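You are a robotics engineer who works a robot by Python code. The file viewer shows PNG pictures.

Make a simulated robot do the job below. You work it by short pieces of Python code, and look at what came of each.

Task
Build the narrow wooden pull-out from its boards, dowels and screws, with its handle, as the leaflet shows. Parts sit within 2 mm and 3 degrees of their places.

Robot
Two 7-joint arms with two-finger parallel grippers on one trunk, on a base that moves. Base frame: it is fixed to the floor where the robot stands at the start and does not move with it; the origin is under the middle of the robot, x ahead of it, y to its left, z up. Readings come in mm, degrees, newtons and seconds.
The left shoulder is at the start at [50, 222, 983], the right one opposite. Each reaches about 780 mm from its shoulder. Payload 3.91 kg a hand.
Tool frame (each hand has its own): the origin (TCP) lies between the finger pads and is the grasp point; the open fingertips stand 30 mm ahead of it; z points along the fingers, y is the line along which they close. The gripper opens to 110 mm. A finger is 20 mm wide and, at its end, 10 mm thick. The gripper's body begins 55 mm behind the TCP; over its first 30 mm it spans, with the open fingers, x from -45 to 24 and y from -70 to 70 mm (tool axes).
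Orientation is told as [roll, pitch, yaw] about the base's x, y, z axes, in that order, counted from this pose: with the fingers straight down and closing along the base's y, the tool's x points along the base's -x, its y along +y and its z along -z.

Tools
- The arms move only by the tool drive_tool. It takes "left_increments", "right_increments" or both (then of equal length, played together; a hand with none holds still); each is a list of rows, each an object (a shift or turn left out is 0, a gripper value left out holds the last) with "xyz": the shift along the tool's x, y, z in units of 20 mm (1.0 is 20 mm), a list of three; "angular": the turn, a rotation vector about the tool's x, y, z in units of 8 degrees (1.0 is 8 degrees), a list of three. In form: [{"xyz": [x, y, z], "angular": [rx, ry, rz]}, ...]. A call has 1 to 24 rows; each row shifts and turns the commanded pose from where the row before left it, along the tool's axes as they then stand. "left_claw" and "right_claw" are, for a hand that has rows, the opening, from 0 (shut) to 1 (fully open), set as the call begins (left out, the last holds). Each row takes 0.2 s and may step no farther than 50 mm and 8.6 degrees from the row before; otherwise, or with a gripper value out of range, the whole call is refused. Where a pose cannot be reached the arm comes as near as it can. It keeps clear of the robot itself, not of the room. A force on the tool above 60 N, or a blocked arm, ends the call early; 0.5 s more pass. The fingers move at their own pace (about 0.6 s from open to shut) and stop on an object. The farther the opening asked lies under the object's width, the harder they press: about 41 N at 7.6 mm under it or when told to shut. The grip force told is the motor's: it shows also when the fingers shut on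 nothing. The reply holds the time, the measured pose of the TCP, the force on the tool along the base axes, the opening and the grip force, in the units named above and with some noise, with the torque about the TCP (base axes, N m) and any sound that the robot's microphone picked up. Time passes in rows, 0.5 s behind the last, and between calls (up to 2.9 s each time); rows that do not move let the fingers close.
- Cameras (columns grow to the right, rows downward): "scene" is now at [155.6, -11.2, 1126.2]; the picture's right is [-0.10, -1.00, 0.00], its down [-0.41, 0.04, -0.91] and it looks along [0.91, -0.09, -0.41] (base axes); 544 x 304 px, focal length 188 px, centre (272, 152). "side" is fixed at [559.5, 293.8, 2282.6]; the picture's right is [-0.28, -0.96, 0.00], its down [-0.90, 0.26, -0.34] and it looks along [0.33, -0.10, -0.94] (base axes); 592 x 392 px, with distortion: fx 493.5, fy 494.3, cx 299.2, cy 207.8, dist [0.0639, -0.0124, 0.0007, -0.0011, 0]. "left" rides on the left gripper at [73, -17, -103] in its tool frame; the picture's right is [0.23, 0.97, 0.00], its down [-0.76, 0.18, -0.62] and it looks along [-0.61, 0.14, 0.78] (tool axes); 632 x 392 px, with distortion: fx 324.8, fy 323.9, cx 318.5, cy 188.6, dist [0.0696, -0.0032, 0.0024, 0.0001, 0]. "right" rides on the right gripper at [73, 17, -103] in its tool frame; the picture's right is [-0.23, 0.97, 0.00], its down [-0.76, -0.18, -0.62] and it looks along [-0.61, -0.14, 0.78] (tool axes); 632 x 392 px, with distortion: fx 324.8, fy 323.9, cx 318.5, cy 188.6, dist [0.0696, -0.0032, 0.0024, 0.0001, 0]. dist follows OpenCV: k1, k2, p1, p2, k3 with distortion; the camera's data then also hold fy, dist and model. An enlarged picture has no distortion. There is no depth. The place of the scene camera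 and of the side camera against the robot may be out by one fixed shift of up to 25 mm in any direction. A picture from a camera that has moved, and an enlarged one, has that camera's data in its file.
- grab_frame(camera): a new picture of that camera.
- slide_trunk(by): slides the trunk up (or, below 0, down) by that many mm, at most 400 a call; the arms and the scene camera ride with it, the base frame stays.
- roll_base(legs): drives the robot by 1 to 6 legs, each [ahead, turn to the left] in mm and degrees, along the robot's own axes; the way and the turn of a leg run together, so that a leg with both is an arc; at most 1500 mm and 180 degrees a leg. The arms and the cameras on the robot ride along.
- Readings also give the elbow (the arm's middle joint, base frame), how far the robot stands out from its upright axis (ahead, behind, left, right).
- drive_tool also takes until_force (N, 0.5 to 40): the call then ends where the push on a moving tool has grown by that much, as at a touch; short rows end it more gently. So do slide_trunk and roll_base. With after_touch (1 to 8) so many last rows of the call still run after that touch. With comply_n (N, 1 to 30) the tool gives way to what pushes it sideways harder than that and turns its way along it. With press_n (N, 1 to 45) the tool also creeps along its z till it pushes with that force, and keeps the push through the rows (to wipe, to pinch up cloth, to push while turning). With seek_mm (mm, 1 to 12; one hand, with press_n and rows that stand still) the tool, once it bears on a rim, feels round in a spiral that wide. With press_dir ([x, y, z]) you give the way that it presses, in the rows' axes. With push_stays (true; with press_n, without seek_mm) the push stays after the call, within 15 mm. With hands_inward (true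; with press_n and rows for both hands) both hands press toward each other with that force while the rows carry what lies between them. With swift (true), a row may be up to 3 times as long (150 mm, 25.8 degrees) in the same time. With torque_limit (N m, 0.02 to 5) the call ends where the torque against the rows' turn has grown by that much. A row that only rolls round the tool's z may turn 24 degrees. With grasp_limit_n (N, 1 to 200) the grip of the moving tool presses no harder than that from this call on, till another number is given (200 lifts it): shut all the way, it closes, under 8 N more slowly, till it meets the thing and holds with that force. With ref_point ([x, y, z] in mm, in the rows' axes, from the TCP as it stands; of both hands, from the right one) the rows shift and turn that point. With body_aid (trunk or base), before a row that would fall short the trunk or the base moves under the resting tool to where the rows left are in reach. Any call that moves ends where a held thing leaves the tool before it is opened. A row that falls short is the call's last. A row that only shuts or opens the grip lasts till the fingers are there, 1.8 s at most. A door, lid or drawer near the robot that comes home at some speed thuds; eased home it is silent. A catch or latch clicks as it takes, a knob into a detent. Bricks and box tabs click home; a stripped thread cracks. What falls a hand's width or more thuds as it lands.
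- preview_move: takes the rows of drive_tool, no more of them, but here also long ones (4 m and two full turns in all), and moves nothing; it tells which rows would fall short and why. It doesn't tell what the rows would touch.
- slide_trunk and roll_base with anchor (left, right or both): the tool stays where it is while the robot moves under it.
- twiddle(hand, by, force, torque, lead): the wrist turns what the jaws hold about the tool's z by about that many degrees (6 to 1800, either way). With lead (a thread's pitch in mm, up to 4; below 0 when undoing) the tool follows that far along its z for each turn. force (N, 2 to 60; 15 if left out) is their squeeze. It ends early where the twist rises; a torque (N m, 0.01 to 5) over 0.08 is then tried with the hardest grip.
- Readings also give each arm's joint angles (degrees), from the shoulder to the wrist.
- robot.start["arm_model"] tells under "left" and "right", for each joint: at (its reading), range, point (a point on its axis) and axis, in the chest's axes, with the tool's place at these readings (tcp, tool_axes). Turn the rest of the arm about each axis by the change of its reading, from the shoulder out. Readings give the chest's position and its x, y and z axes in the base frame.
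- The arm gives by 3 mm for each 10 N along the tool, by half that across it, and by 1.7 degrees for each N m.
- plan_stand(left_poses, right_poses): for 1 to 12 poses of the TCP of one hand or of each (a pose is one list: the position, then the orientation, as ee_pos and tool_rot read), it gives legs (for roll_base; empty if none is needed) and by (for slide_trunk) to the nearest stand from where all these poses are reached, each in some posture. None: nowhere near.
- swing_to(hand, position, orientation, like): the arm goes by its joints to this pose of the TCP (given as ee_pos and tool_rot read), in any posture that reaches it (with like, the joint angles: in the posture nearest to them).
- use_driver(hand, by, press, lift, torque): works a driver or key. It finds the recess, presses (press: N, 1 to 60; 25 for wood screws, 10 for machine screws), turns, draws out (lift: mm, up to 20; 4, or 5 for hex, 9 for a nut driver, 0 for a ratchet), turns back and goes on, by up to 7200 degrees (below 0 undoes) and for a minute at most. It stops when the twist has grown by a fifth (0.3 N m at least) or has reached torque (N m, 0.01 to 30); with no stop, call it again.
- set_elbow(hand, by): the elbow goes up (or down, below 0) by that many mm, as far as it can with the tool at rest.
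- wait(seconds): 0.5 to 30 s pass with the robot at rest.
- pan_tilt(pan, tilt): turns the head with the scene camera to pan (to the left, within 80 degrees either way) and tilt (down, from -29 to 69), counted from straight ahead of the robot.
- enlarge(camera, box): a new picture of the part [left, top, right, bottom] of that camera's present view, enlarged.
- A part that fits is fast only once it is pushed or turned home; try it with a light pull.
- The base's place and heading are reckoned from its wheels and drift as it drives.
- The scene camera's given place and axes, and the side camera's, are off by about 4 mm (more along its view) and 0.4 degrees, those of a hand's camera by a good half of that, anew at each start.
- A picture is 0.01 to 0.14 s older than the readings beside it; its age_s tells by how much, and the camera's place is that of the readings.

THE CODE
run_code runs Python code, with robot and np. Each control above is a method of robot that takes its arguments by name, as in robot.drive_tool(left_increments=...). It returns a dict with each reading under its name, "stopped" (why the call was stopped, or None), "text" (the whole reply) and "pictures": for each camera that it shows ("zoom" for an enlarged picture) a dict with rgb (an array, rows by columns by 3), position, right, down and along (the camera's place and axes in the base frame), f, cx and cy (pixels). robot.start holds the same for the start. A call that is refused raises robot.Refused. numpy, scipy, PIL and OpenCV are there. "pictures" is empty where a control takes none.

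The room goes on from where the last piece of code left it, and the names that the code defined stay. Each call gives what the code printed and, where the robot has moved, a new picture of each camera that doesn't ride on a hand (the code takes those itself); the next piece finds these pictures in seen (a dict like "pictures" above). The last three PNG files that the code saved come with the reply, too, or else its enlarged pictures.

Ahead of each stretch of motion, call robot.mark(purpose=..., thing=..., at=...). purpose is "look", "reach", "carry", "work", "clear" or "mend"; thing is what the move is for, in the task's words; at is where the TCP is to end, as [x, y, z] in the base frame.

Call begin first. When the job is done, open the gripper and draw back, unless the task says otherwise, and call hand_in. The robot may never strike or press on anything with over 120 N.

Request:
begin()

```text
The code runs in /workdir/runs/start0.
t: 0.0
left_ee_pos: [383.3, 126.5, 1009.8]
left_tool_rot: [0.0, 0.1, 0.1]
left_ft_force: [0.4, 0.3, -0.5]
left_ft_torque: [0.01, 0.0, 0.0]
left_grip_width: 110.2
left_grasp_force: 0.2
left_joint angles: [112.5, 34.1, -76.4, 99.6, -65.7, 111.5, -107.5]
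left_elbow: [285.5, 370.8, 1088.3]
right_ee_pos: [233.9, -399.2, 1011.9]
right_tool_rot: [0.0, 0.1, 0.0]
right_ft_force: [-0.3, 0.2, 0.2]
right_ft_torque: [0.03, -0.02, 0.01]
right_grip_width: 110.1
right_grasp_force: 0.0
right_joint angles: [105.2, -15.1, 55.1, 117.9, 56.0, 114.8, 64.8]
right_elbow: [328.4, -162.3, 1071.7]
trunk travel left (down, up): [-225.0, 257.0]
robot x, y, heading: [-2.2, -3.4, -0.1]
stands out: [429.0, 293.0, 439.0, 470.0]
chest position: [0.4, 0.8, 984.3]
chest axes: [[1.0, 0.0, 0.0], [0.0, 1.0, 0.0], [0.0, 0.0, 1.0]]
head pan, tilt: [-5.5, 24.4]
at 0 s; pictures: scene, side
```

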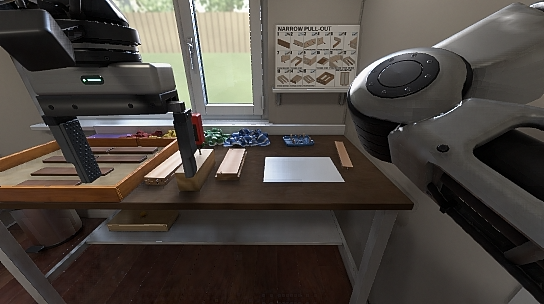

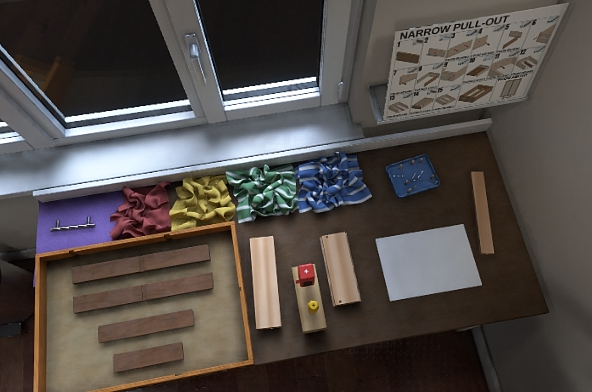

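```python
from PIL import Image
import numpy as np, json
def save(p, name, scale=1):
    im = Image.fromarray(p['rgb'] if isinstance(p, dict) else p)
    if scale!=1: im = im.resize((int(im.width*scale), int(im.height*scale)), Image.LANCZOS)
    im.save(name)
print(robot.start.keys())
for k,v in robot.start['pictures'].items():
    print(k, {a:b for a,b in v.items() if a!='rgb'})
r = robot.enlarge(camera='scene', box=[270,20,365,95])
print(r['text']); z=r['pictures']['zoom']; print(z['rgb'].shape, {a:b for a,b in z.items() if a!='rgb'})
save(z,'leaf_scene.png')
r = robot.enlarge(camera='side', box=[375,0,575,130])
z=r['pictures']['zoom']; print(z['rgb'].shape)
save(z,'leaf_side.png')
print(json.dumps(robot.start['arm_model']))
```

```text
dict_keys(['stopped', 'text', 't', 'left_ee_pos', 'left_tool_rot', 'left_ft_force', 'left_ft_torque', 'left_grip_width', 'left_grasp_force', 'left_joint angles', 'left_elbow', 'right_ee_pos', 'right_tool_rot', 'right_ft_force', 'right_ft_torque', 'right_grip_width', 'right_grasp_force', 'right_joint angles', 'right_elbow', 'trunk travel left (down, up)', 'robot x, y, heading', 'stands out', 'chest position', 'chest axes', 'head pan, tilt', 'pictures', 'arm_model'])
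scene {'position': array([ 155.6,  -11.2, 1126.2]), 'right': array([-0.0956, -0.9954,  0.    ]), 'down': array([-0.4115,  0.0395, -0.9106]), 'along': array([ 0.9064, -0.0871, -0.4134]), 'f': 187.6, 'cx': 272.0, 'cy': 152.0, 'age_s': 0.039}
right {'position': array([ 159.7, -382. , 1115.1]), 'right': array([ 2.278e-01,  9.737e-01, -7.000e-04]), 'down': array([ 0.7626, -0.178 ,  0.622 ]), 'along': array([ 0.6056, -0.1423, -0.783 ]), 'f': 324.8, 'cx': 318.5, 'cy': 188.6, 'fy': 323.9, 'dist': array([ 0.0696, -0.0032,  0.0024,  0.0001,  0.    ]), 'model': 'radial', 'age_s': 0.045}
left {'position': array([ 312.3,  109.8, 1113. ]), 'right': array([-0.2277,  0.9738,  0.001 ]), 'down': array([0.7616, 0.1775, 0.6233]), 'along': array([ 0.6068,  0.1427, -0.782 ]), 'f': 324.8, 'cx': 318.5, 'cy': 188.6, 'fy': 323.9, 'dist': array([ 0.0696, -0.0032,  0.0024,  0.0001,  0.    ]), 'model': 'radial', 'age_s': 0.031}
side {'position': array([ 559.5,  293.8, 2282.6]), 'right': array([-0.2778, -0.9606,  0.    ]), 'down': array([-0.9021,  0.2609, -0.3438]), 'along': array([ 0.3303, -0.0955, -0.939 ]), 'f': 493.5, 'cx': 299.2, 'cy': 207.8, 'fy': 494.3, 'dist': array([ 0.0639, -0.0124,  0.0007, -0.0011,  0.    ]), 'model': 'radial', 'age_s': 0.037}
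4.05 times; it has an f, cx and cy of its own
(304, 544, 3) {'position': array([ 155.6,  -11.2, 1126.2]), 'right': array([-0.0956, -0.9954,  0.    ]), 'down': array([-0.4115,  0.0395, -0.9106]), 'along': array([ 0.9064, -0.0871, -0.4134]), 'f': 760.3, 'cx': 87.6, 'cy': 535.0, 'age_s': 0.039}
(393, 592, 3)
{"left": {"at": [112.45, 34.12, -76.41, 99.55, -65.74, 111.49, -107.52], "range": [[-66.0, 170.0], [-23.0, 147.0], [-147.0, 147.0], [2.0, 144.0], [-164.0, 164.0], [-115.0, 115.0], [-172.0, 172.0]], "point": [[50.0, 157.8, 0.0], [50.0, 222.2, 0.0], [118.3, 272.3, 28.2], [286.0, 373.1, 102.6], [328.4, 299.7, 144.1], [383.5, 126.1, 215.9], [383.5, 126.1, 160.9]], "axis": [[0.0, -1.0, 0.0], [-0.3819, 0.0, 0.9242], [-0.7652, -0.5609, -0.3162], [0.493, -0.1945, -0.848], [-0.2814, 0.8866, -0.367], [0.9531, 0.3026, 0.0002], [-0.0004, 0.0006, 1.0]], "slides": [false, false, false, false, false, false, false], "tcp": [383.6, 126.0, 25.9], "tool_axes": [[-1.0, -0.0017, -0.0004], [-0.0017, 1.0, -0.0006], [0.0004, -0.0006, -1.0]]}, "right": {"at": [105.21, -15.08, 55.1, 117.86, 55.96, 114.77, 64.83], "range": [[-66.0, 170.0], [-23.0, 147.0], [-147.0, 147.0], [2.0, 144.0], [-164.0, 164.0], [-115.0, 115.0], [-172.0, 172.0]], "point": [[50.0, -157.8, 0.0], [50.0, -222.2, 0.0], [133.2, -199.0, 22.6], [328.4, -160.6, 87.6], [309.8, -239.2, 136.4], [234.2, -400.1, 218.5], [234.2, -400.1, 163.5]], "axis": [[0.0, -1.0, 0.0], [0.2624, 0.0, -0.965], [0.9317, 0.2602, 0.2534], [0.3589, -0.5525, -0.7523], [-0.3861, -0.8217, 0.4192], [0.9051, -0.4253, 0.0], [-0.0001, -0.0002, -1.0]], "slides": [false, false, false, false, false, false, false], "tcp": [234.2, -400.1, 28.5], "tool_axes": [[-1.0, -0.0001, 0.0001], [-0.0001, 1.0, -0.0002], [-0.0001, -0.0002, -1.0]]}}
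at 0 s; pictures: leaf_scene.png, leaf_side.png
```

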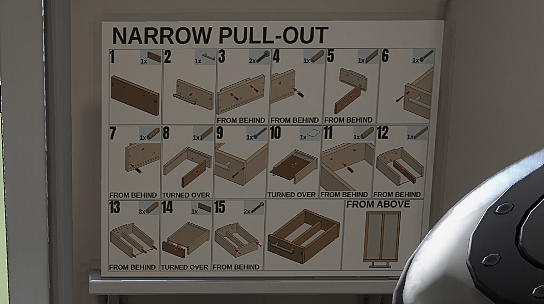

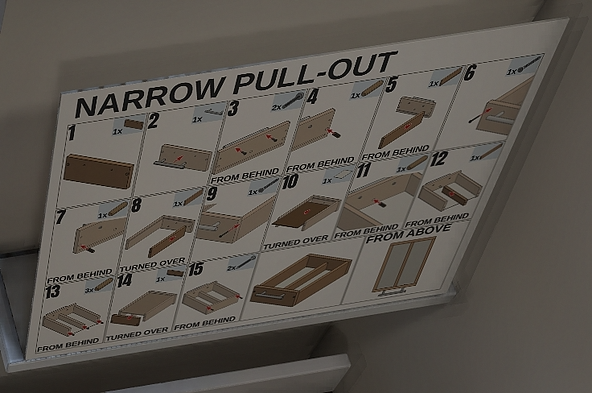

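```python
def zoom(cam, box, name=None, scale=1):
    r = robot.enlarge(camera=cam, box=list(box)); z=r['pictures']['zoom']
    if name: save(z,name,scale)
    return z
z=zoom('side',[385,20,475,80],'a.png',2)
z=zoom('side',[465,5,565,72],'b.png',2)
z=zoom('side',[380,60,480,126],'c.png',2)
```

```text
at 0 s; pictures: a.png, b.png, c.png
```

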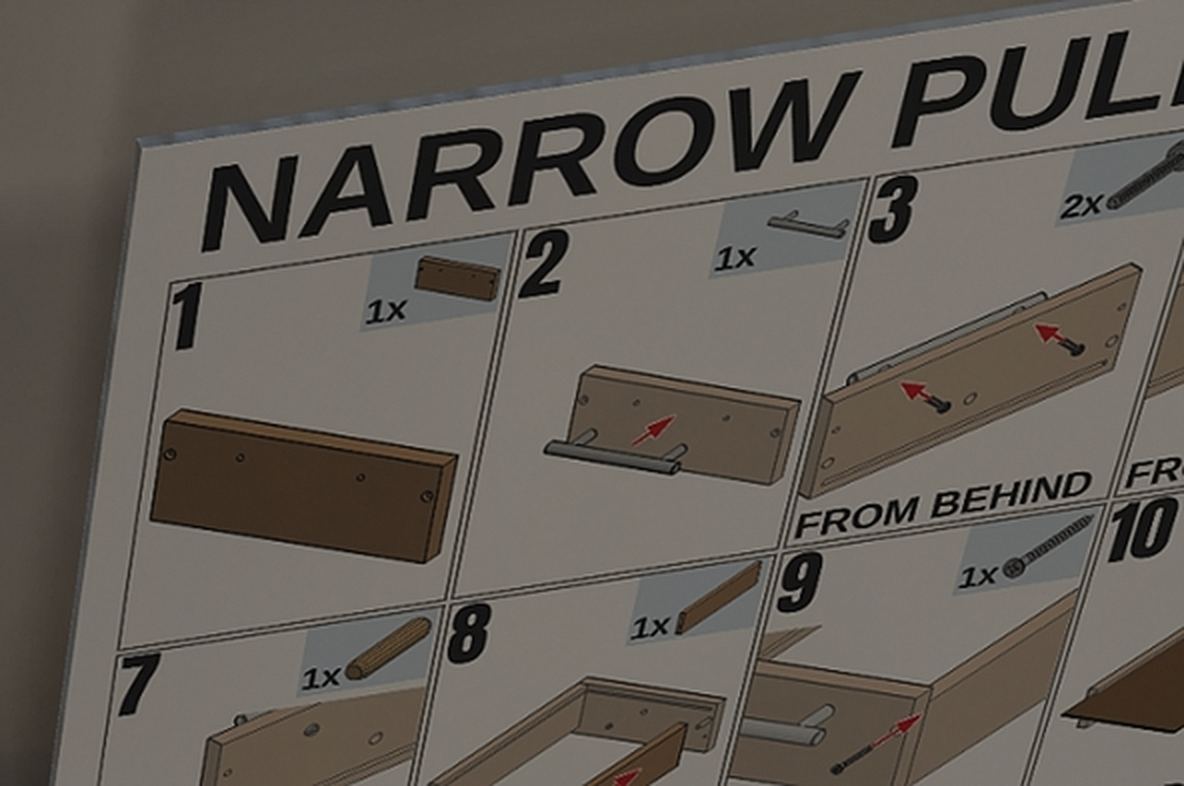

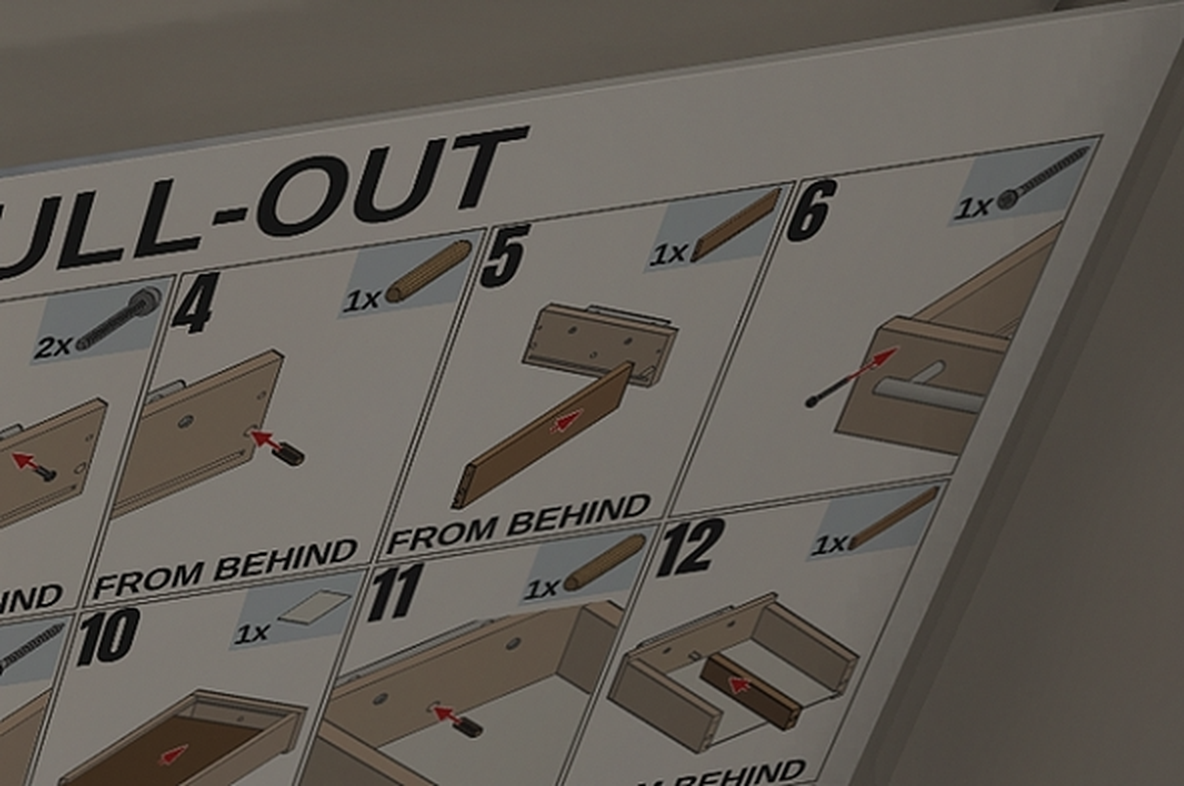

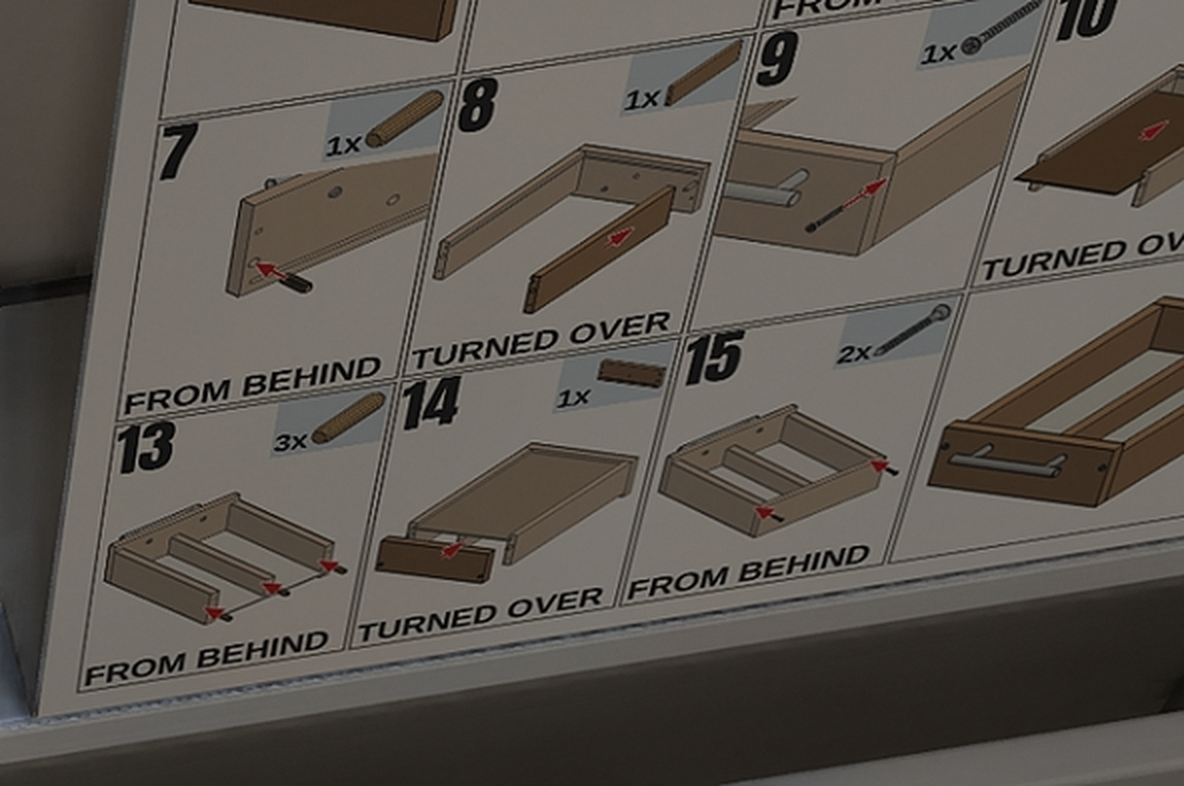

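```python
z=zoom('side',[450,50,550,116],'a.png',2)
z=zoom('side',[20,205,270,392],'b.png',2)
z=zoom('side',[235,215,385,345],'c.png',2)
```

```text
at 0 s; pictures: a.png, b.png, c.png
```

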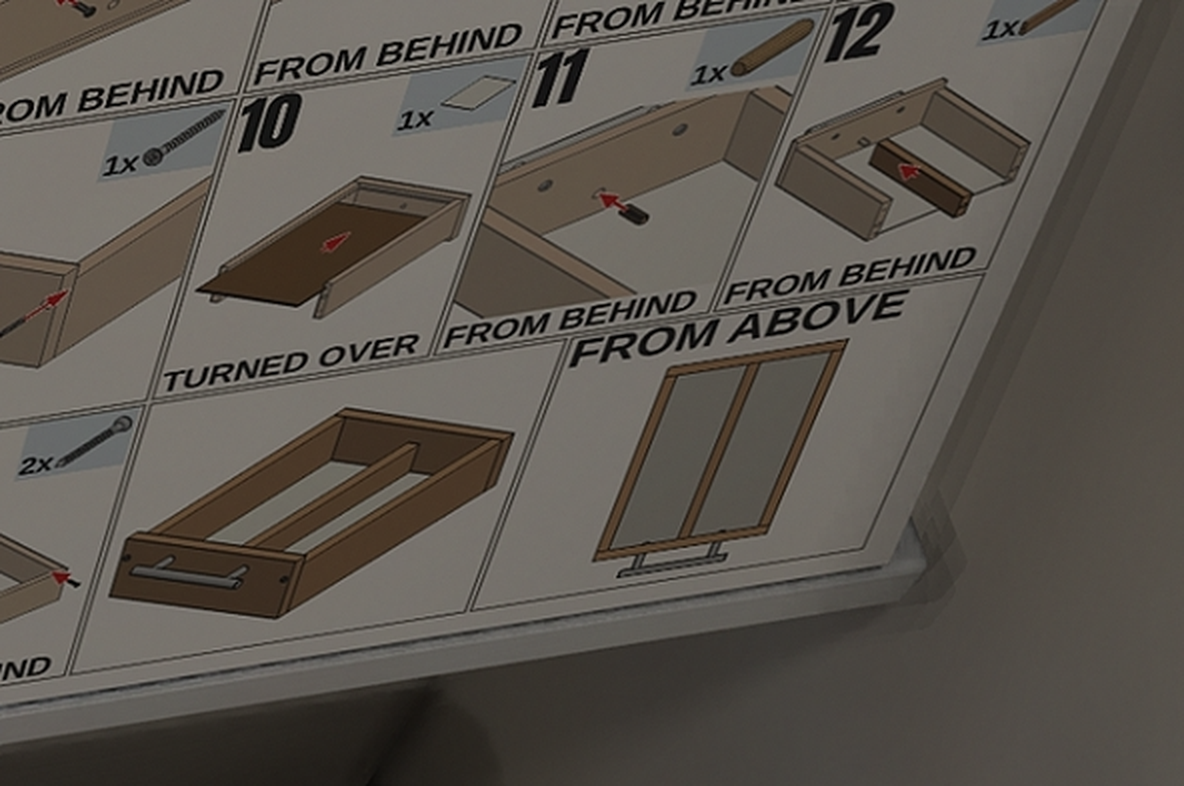

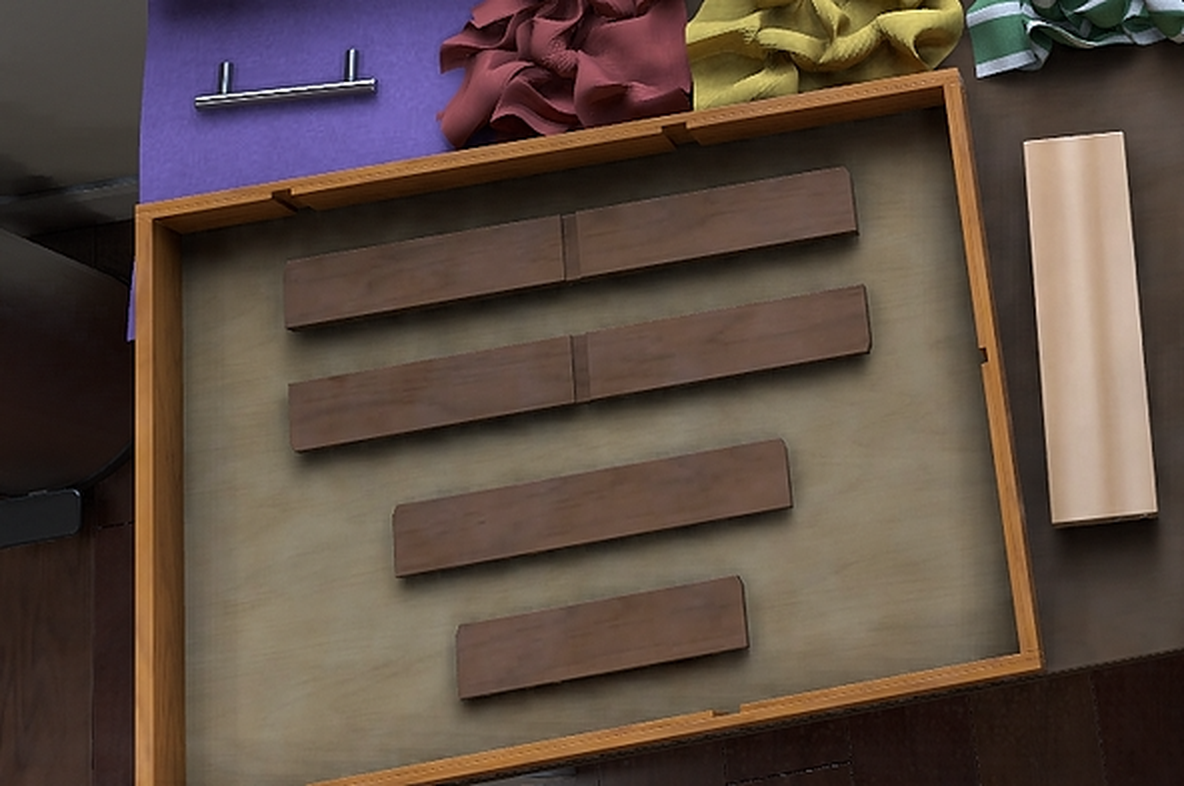

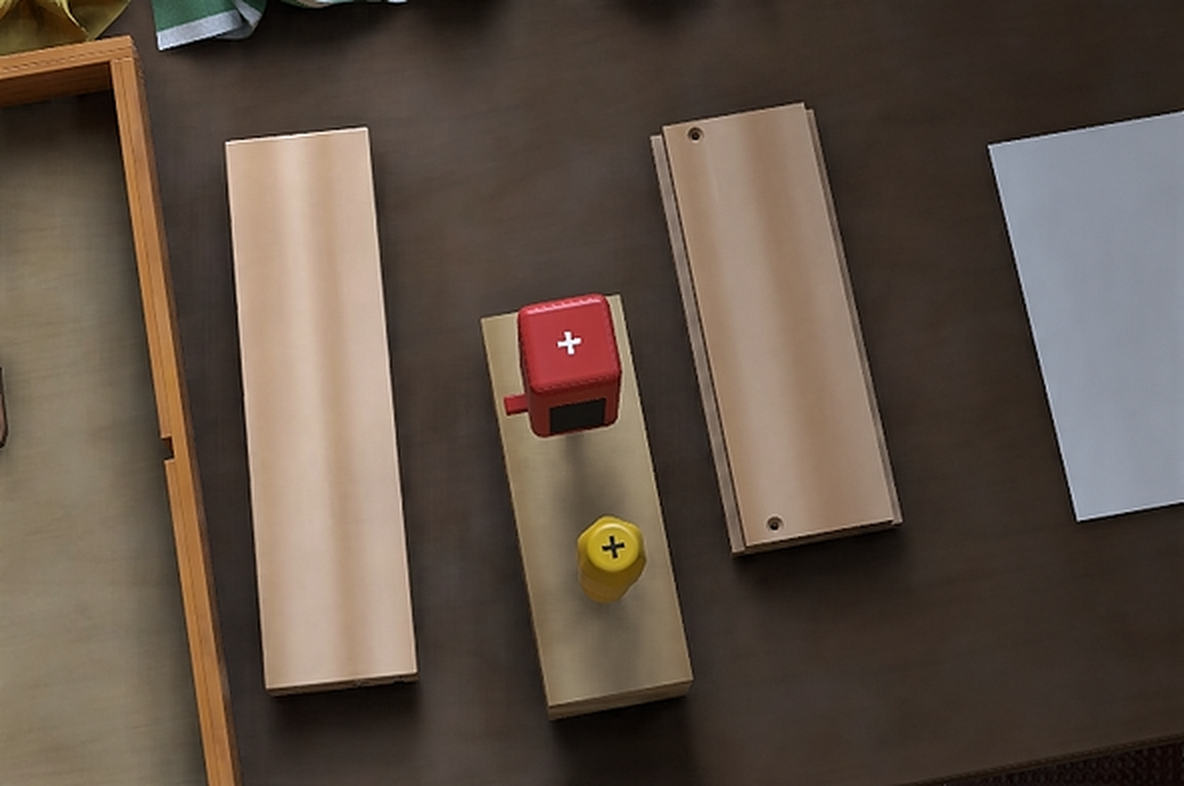

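```python
z=zoom('side',[370,145,460,205],'a.png',2)
z=zoom('side',[25,185,135,255],'b.png',2)
z=zoom('side',[365,160,535,315],'c.png',2)
```

```text
at 0 s; pictures: a.png, b.png, c.png
```

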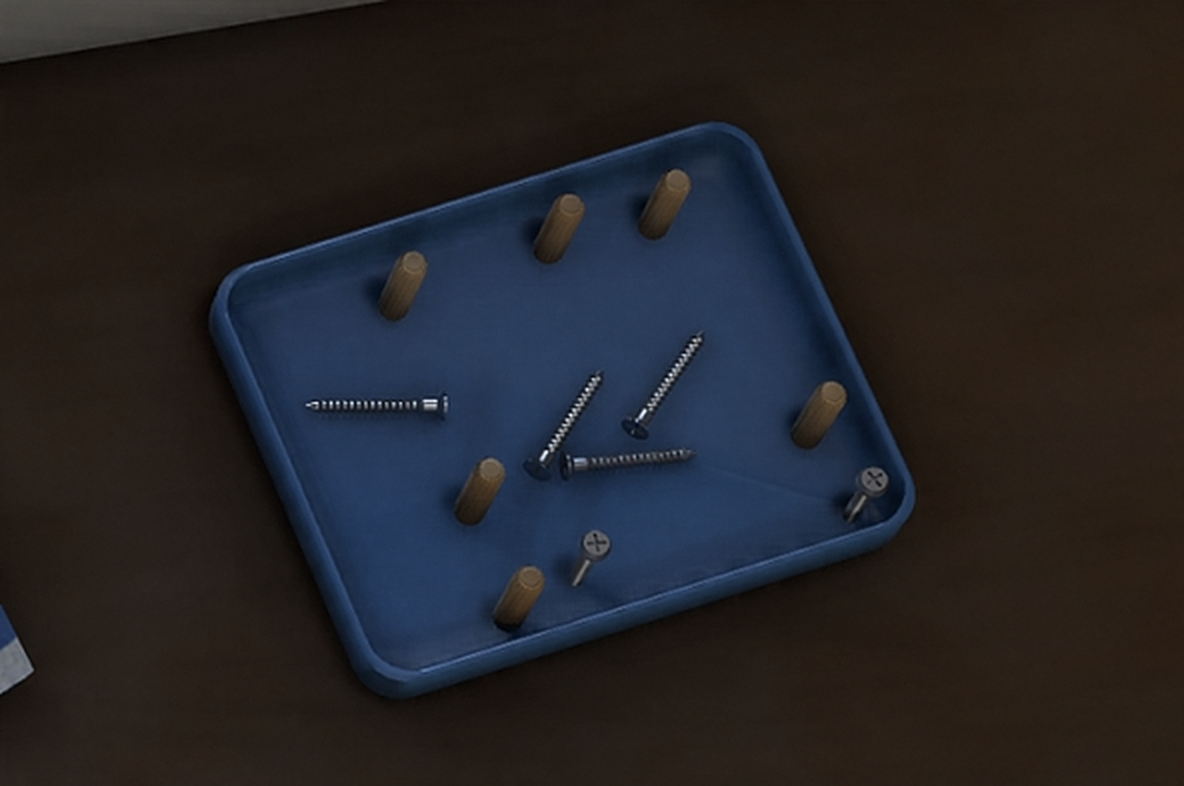

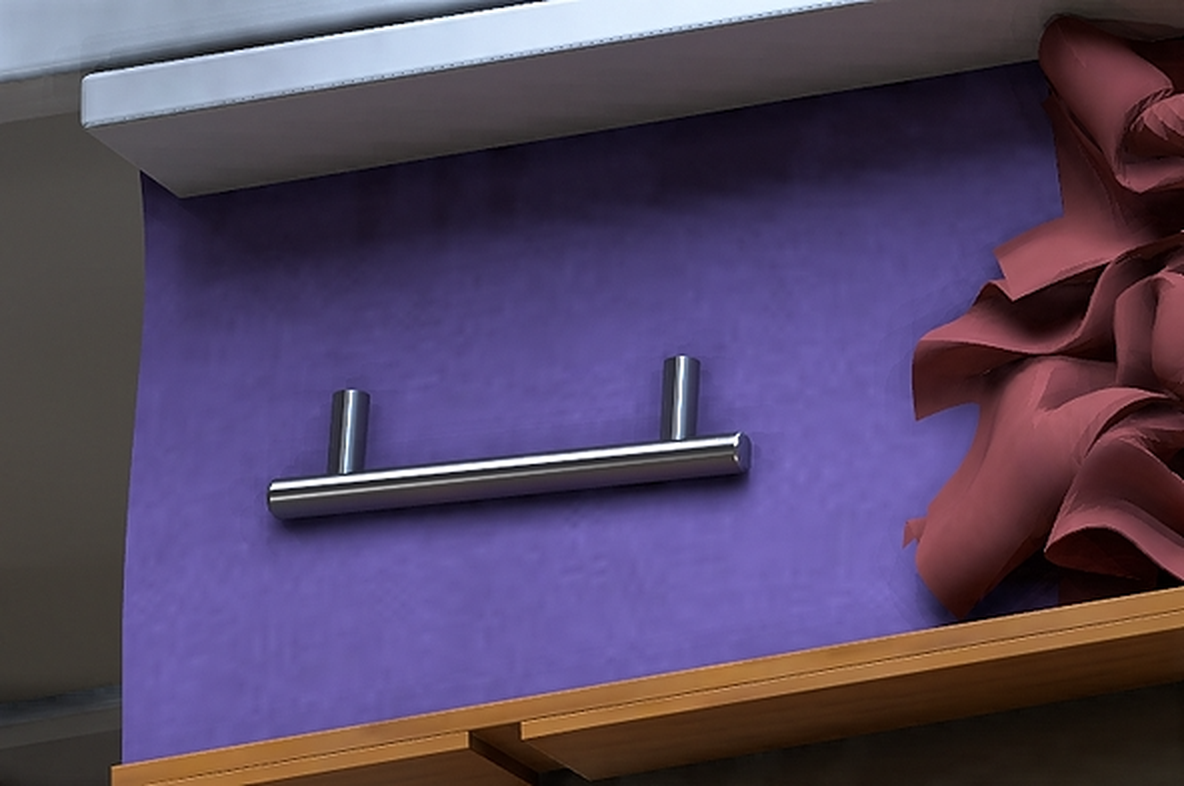

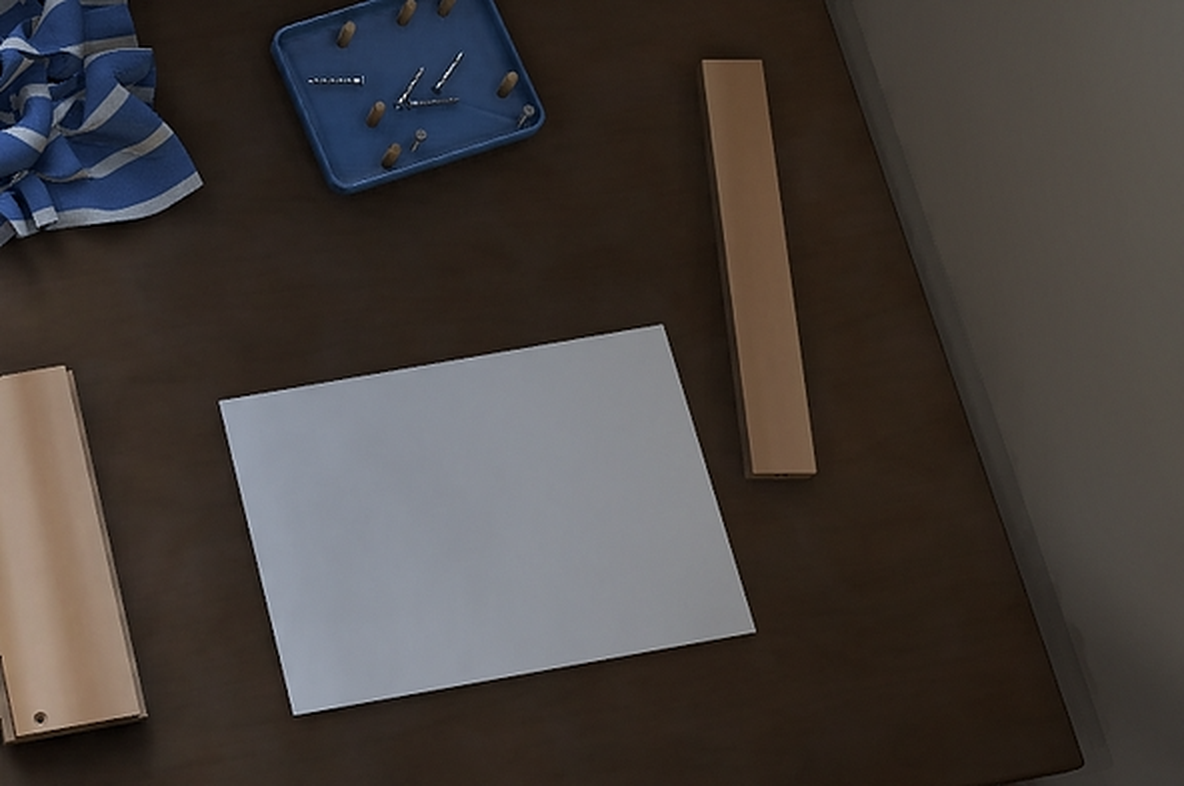

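```python
z=zoom('scene',[135,105,275,195],'a.png',2)
l=robot.grab_frame(camera='left')['pictures']['left']; save(l,'b.png',2)
l=robot.grab_frame(camera='right')['pictures']['right']; save(l,'c.png',2)
```

```text
at 0 s; pictures: a.png, b.png, c.png
```

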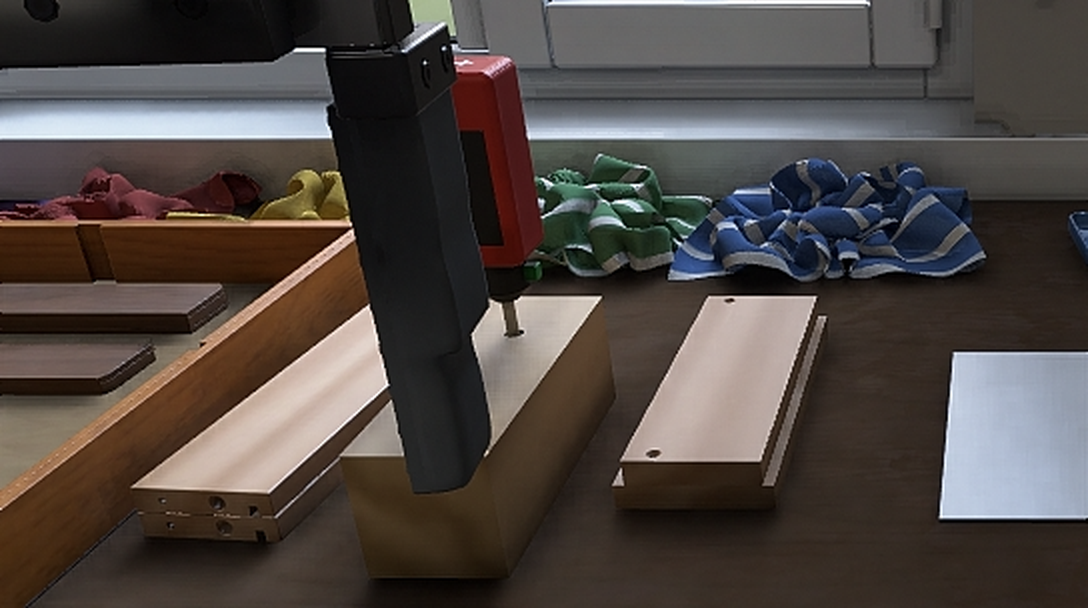

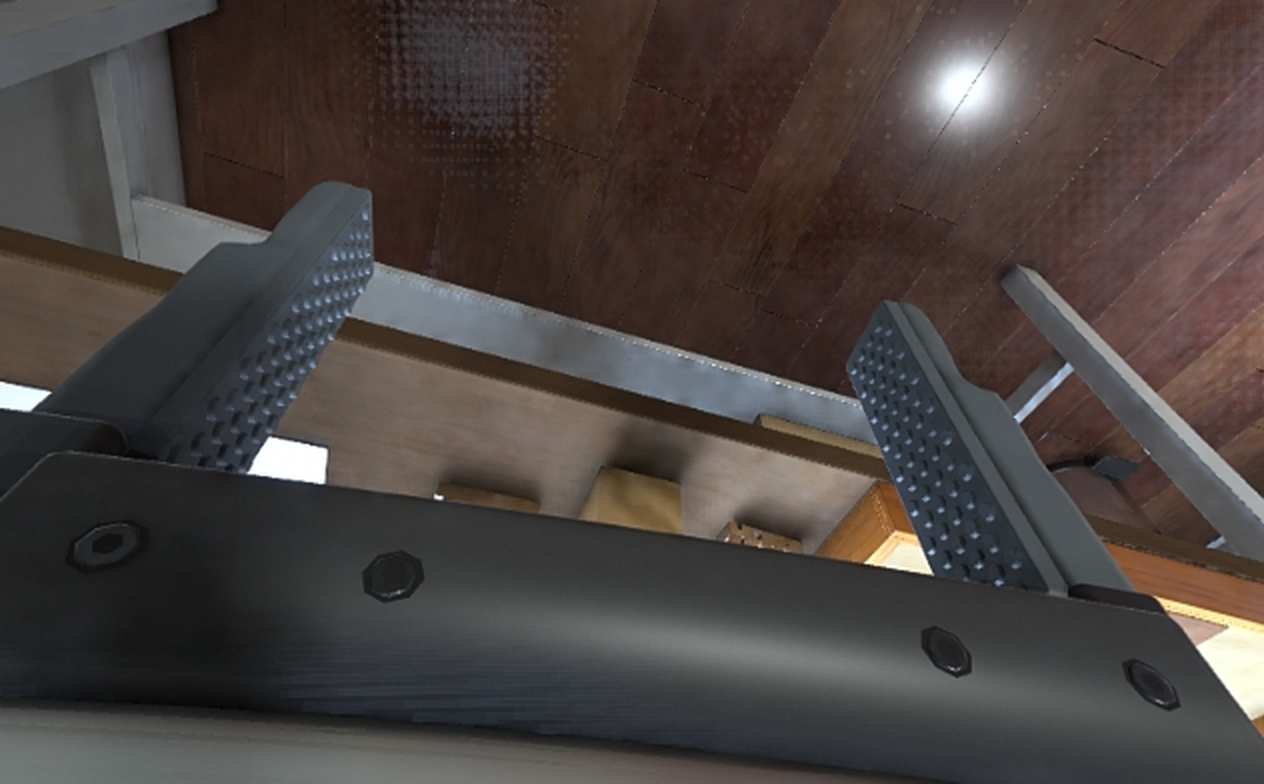

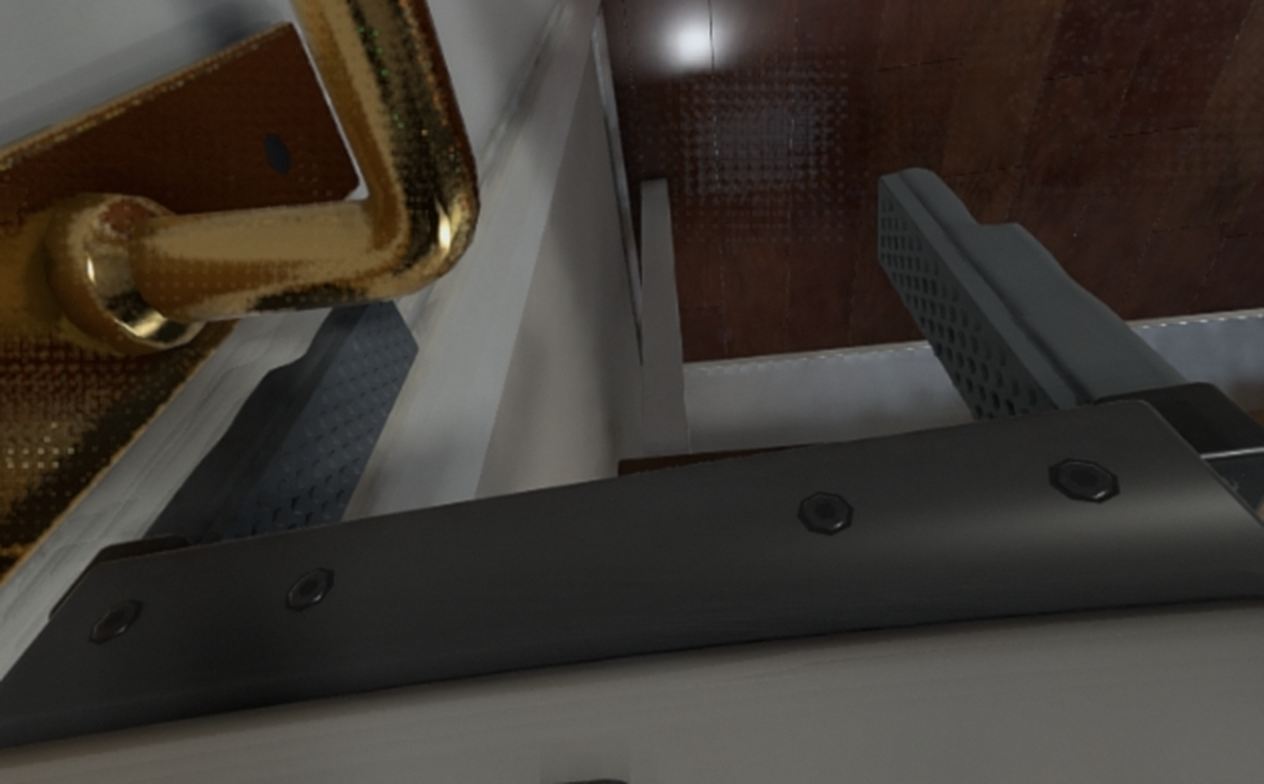

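```python
import cv2
from scipy.spatial.transform import Rotation as Rot
np.set_printoptions(precision=2, suppress=True, linewidth=160)
def ray(p,u,v):
    fx=p['f']; fy=p.get('fy',fx)
    if 'dist' in p and p['dist'] is not None and np.any(p['dist']):
        K=np.array([[fx,0,p['cx']],[0,fy,p['cy']],[0,0,1.]])
        x,y=cv2.undistortPoints(np.array([[[u,v]]],float),K,np.array(p['dist'],float))[0,0]
    else:
        x=(u-p['cx'])/fx; y=(v-p['cy'])/fy
    d=np.array(p['along'])+x*np.array(p['right'])+y*np.array(p['down'])
    return np.array(p['position'],float), d/np.linalg.norm(d)
def onz(p,u,v,z):
    o,d=ray(p,u,v); return o+d*(z-o[2])/d[2]
def onplane(p,u,v,p0,n):
    o,d=ray(p,u,v); n=np.array(n,float); return o+d*((np.array(p0)-o)@n)/(d@n)
def proj(p,X):
    X=np.array(X,float)-p['position']
    x=X@p['right']/(X@p['along']); y=X@p['down']/(X@p['along'])
    if 'dist' in p and p['dist'] is not None:
        k1,k2,p1,p2,k3=p['dist']; r2=x*x+y*y; g=1+k1*r2+k2*r2*r2+k3*r2**3
        x,y=x*g+2*p1*x*y+p2*(r2+2*x*x), y*g+p1*(r2+2*y*y)+2*p2*x*y
    return np.array([p['cx']+p['f']*x, p['cy']+p.get('fy',p['f'])*y])
def tri(*obs):
    A=np.zeros((3,3)); b=np.zeros(3); rs=[]
    for p,u,v in obs:
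        o,d=ray(p,u,v); M=np.eye(3)-np.outer(d,d); A+=M; b+=M@o; rs.append((o,M))
    X=np.linalg.solve(A,b)
    return X,[round(float(np.linalg.norm(M@(X-o))),2) for o,M in rs]
S1=zoom('scene',[255,125,365,190],'a.png',2)
S2=zoom('scene',[135,130,255,197],'b.png',2)
S3=zoom('scene',[330,130,470,300],'c.png',2)
D1=zoom('side',[365,160,535,315])
D2=zoom('side',[235,215,385,345])
D3=zoom('side',[370,145,460,205])
D4=zoom('side',[25,185,135,255])
```

```text
at 0 s; pictures: a.png, b.png, c.png
```

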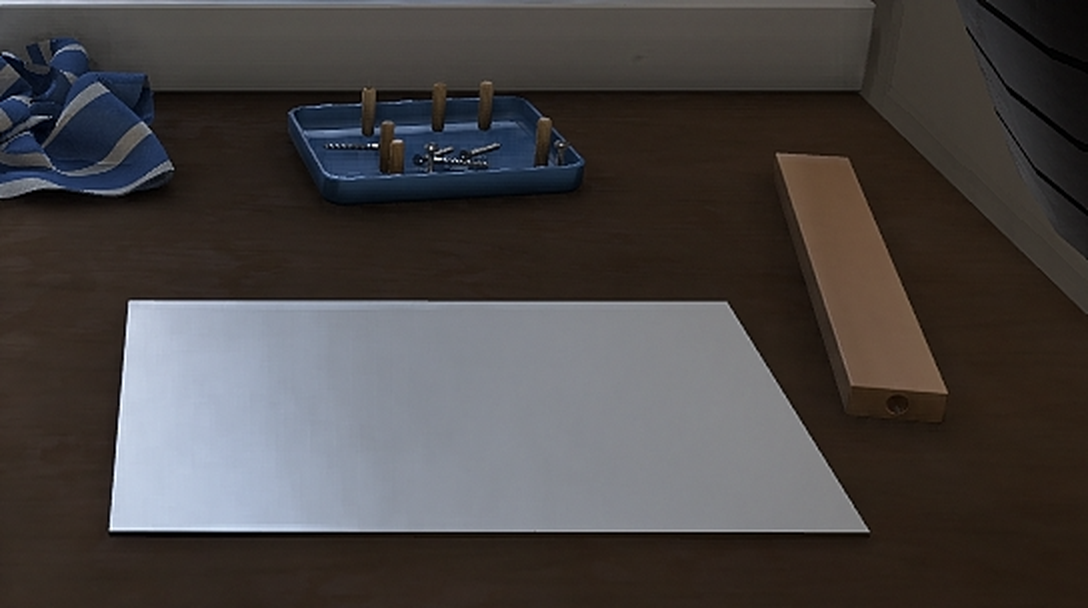

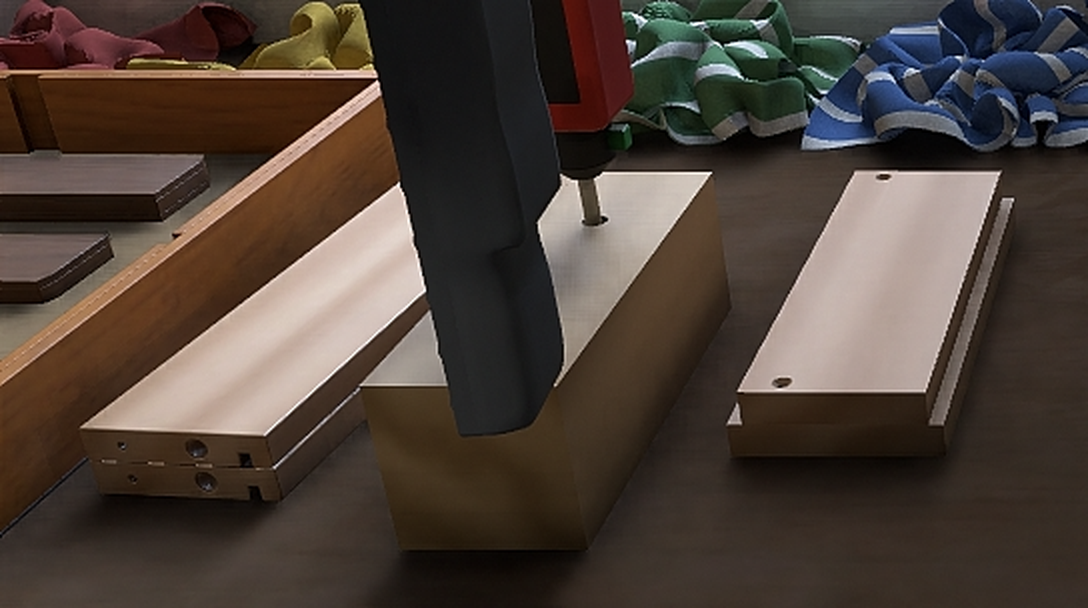

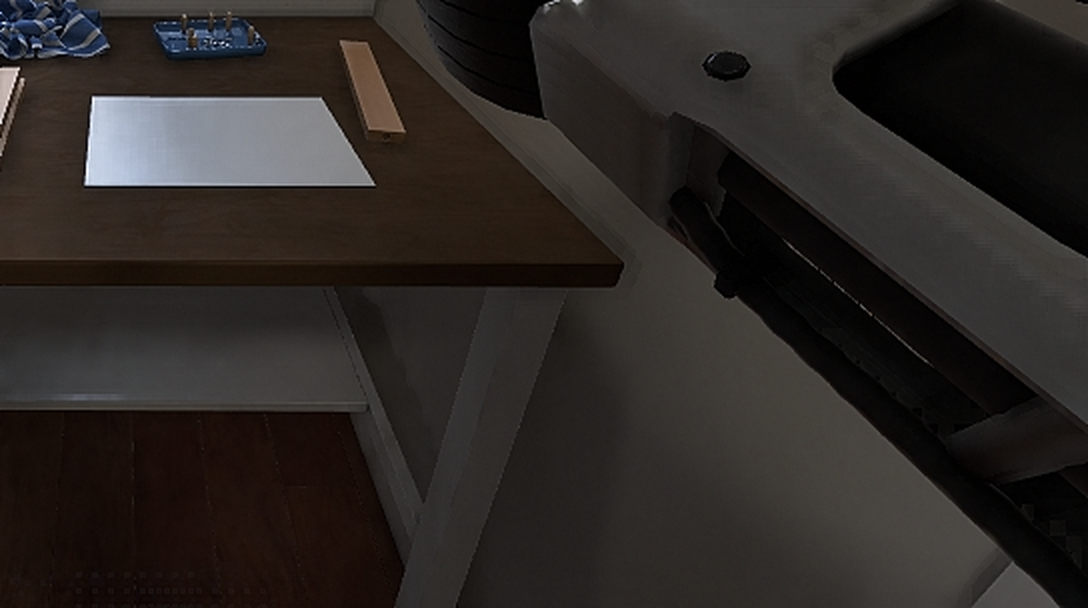

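```python
def T2(pa,a,pb,b,s=2): 
    X,e=tri((pa,a[0]/s,a[1]/s),(pb,b[0]/s,b[1]/s)); return X,e
names={'sheet far left':((129,300),(219,402)),'sheet far right':((727,302),(663,324)),'sheet near right':((869,531),(756,631)),'sheet near left':((109,530),(293,715)),
'div far left':((776,154),(702,60)),'div far right':((849,158),(762,60)),'div near right':((947,393),(816,472)),'div near left':((850,386),(752,474))}
G={}
for k,(a,b) in names.items():
    G[k],e=T2(S1,a,D1,b); print(k,G[k],e)
names={'back far left':((855,171),(662,126)),'back far right':((1001,171),(804,102)),'back near right':((925,393),(894,519)),'back near left':((737,393),(745,544)),
'hole far':((884,177),(695,134)),'hole near':((782,382),(774,523)),
'front near left':((727,425),(732,553)),'front near right':((944,426),(902,522)),'front far right':((1014,198),(813,108)),
'side near left':((80,430),(266,689)),'side near right':((266,436),(416,673)),
'block near left':((360,386),(548,706)),'block far right':((711,172),(620,294))}
for k,(a,b) in names.items():
    G[k],e=T2(S2,a,D2,b); print(k,G[k],e)
print('table corner',T2(S3,(623,264),D1,(1083,763)))
print('table far corner',T2(S1,(861,93),robot.start['pictures']['side'],(487*2,131*2)))
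```

```text
sheet far left [925.4  -61.47 752.52] [5.74, 5.74]
sheet far right [ 897.52 -352.58  751.04] [5.69, 5.69]
sheet near right [ 697.49 -331.31  750.96] [5.15, 5.15]
sheet near left [725.94 -40.32 751.85] [5.24, 5.24]
div far left [1058.62 -442.77  763.19] [6.21, 6.21]
div far right [1047.65 -481.06  763.46] [5.95, 5.95]
div near right [ 778.71 -402.01  762.94] [5.33, 5.33]
div near left [ 788.32 -363.11  763.2 ] [5.25, 5.25]
back far left [976.31 104.78 778.58] [5.95, 5.95]
back far right [968.49  29.74 778.86] [6.06, 6.06]
back near right [748.67  53.05 778.61] [5.49, 5.49]
back near left [757.2  127.79 777.81] [5.3, 5.3]
hole far [967.54  89.37 778.34] [5.82, 5.82]
hole near [763.11 110.95 778.45] [5.39, 5.39]
front near left [756.65 133.55 763.55] [5.07, 5.07]
front near right [748.16  46.89 763.16] [5.25, 5.25]
front far right [968.14  23.69 763.57] [6.3, 6.3]
side near left [754.   373.7  777.45] [5.09, 5.09]
side near right [741.4  300.85 778.08] [4.66, 4.66]
block near left [704.28 244.73 818.76] [4.75, 4.75]
block far right [886.98 155.72 818.82] [6.1, 6.1]
table corner (array([ 569.31, -493.68,  743.82]), [4.36, 4.36])
table far corner (array([1191.05, -558.58,  750.84]), [8.07, 8.07])
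at 0 s; pictures: none, as the robot has not moved
```

```python
import time
def bright(z,name,scale=2,g=0.6):
    a=z['rgb'].astype(float)/255; a=a/np.percentile(a,99.5); a=np.clip(a,0,1)**g
    save((a*255).astype(np.uint8),name,scale)
z=zoom('scene',[274,30,364,60]); bright(z,'a.png',3,1)
z=zoom('scene',[274,58,364,90]); bright(z,'b.png',3,1)
z=zoom('scene',[0,150,420,304]); bright(z,'c.png',2,0.6); SF=z
```

```text
at 0 s; pictures: a.png, b.png, c.png
```

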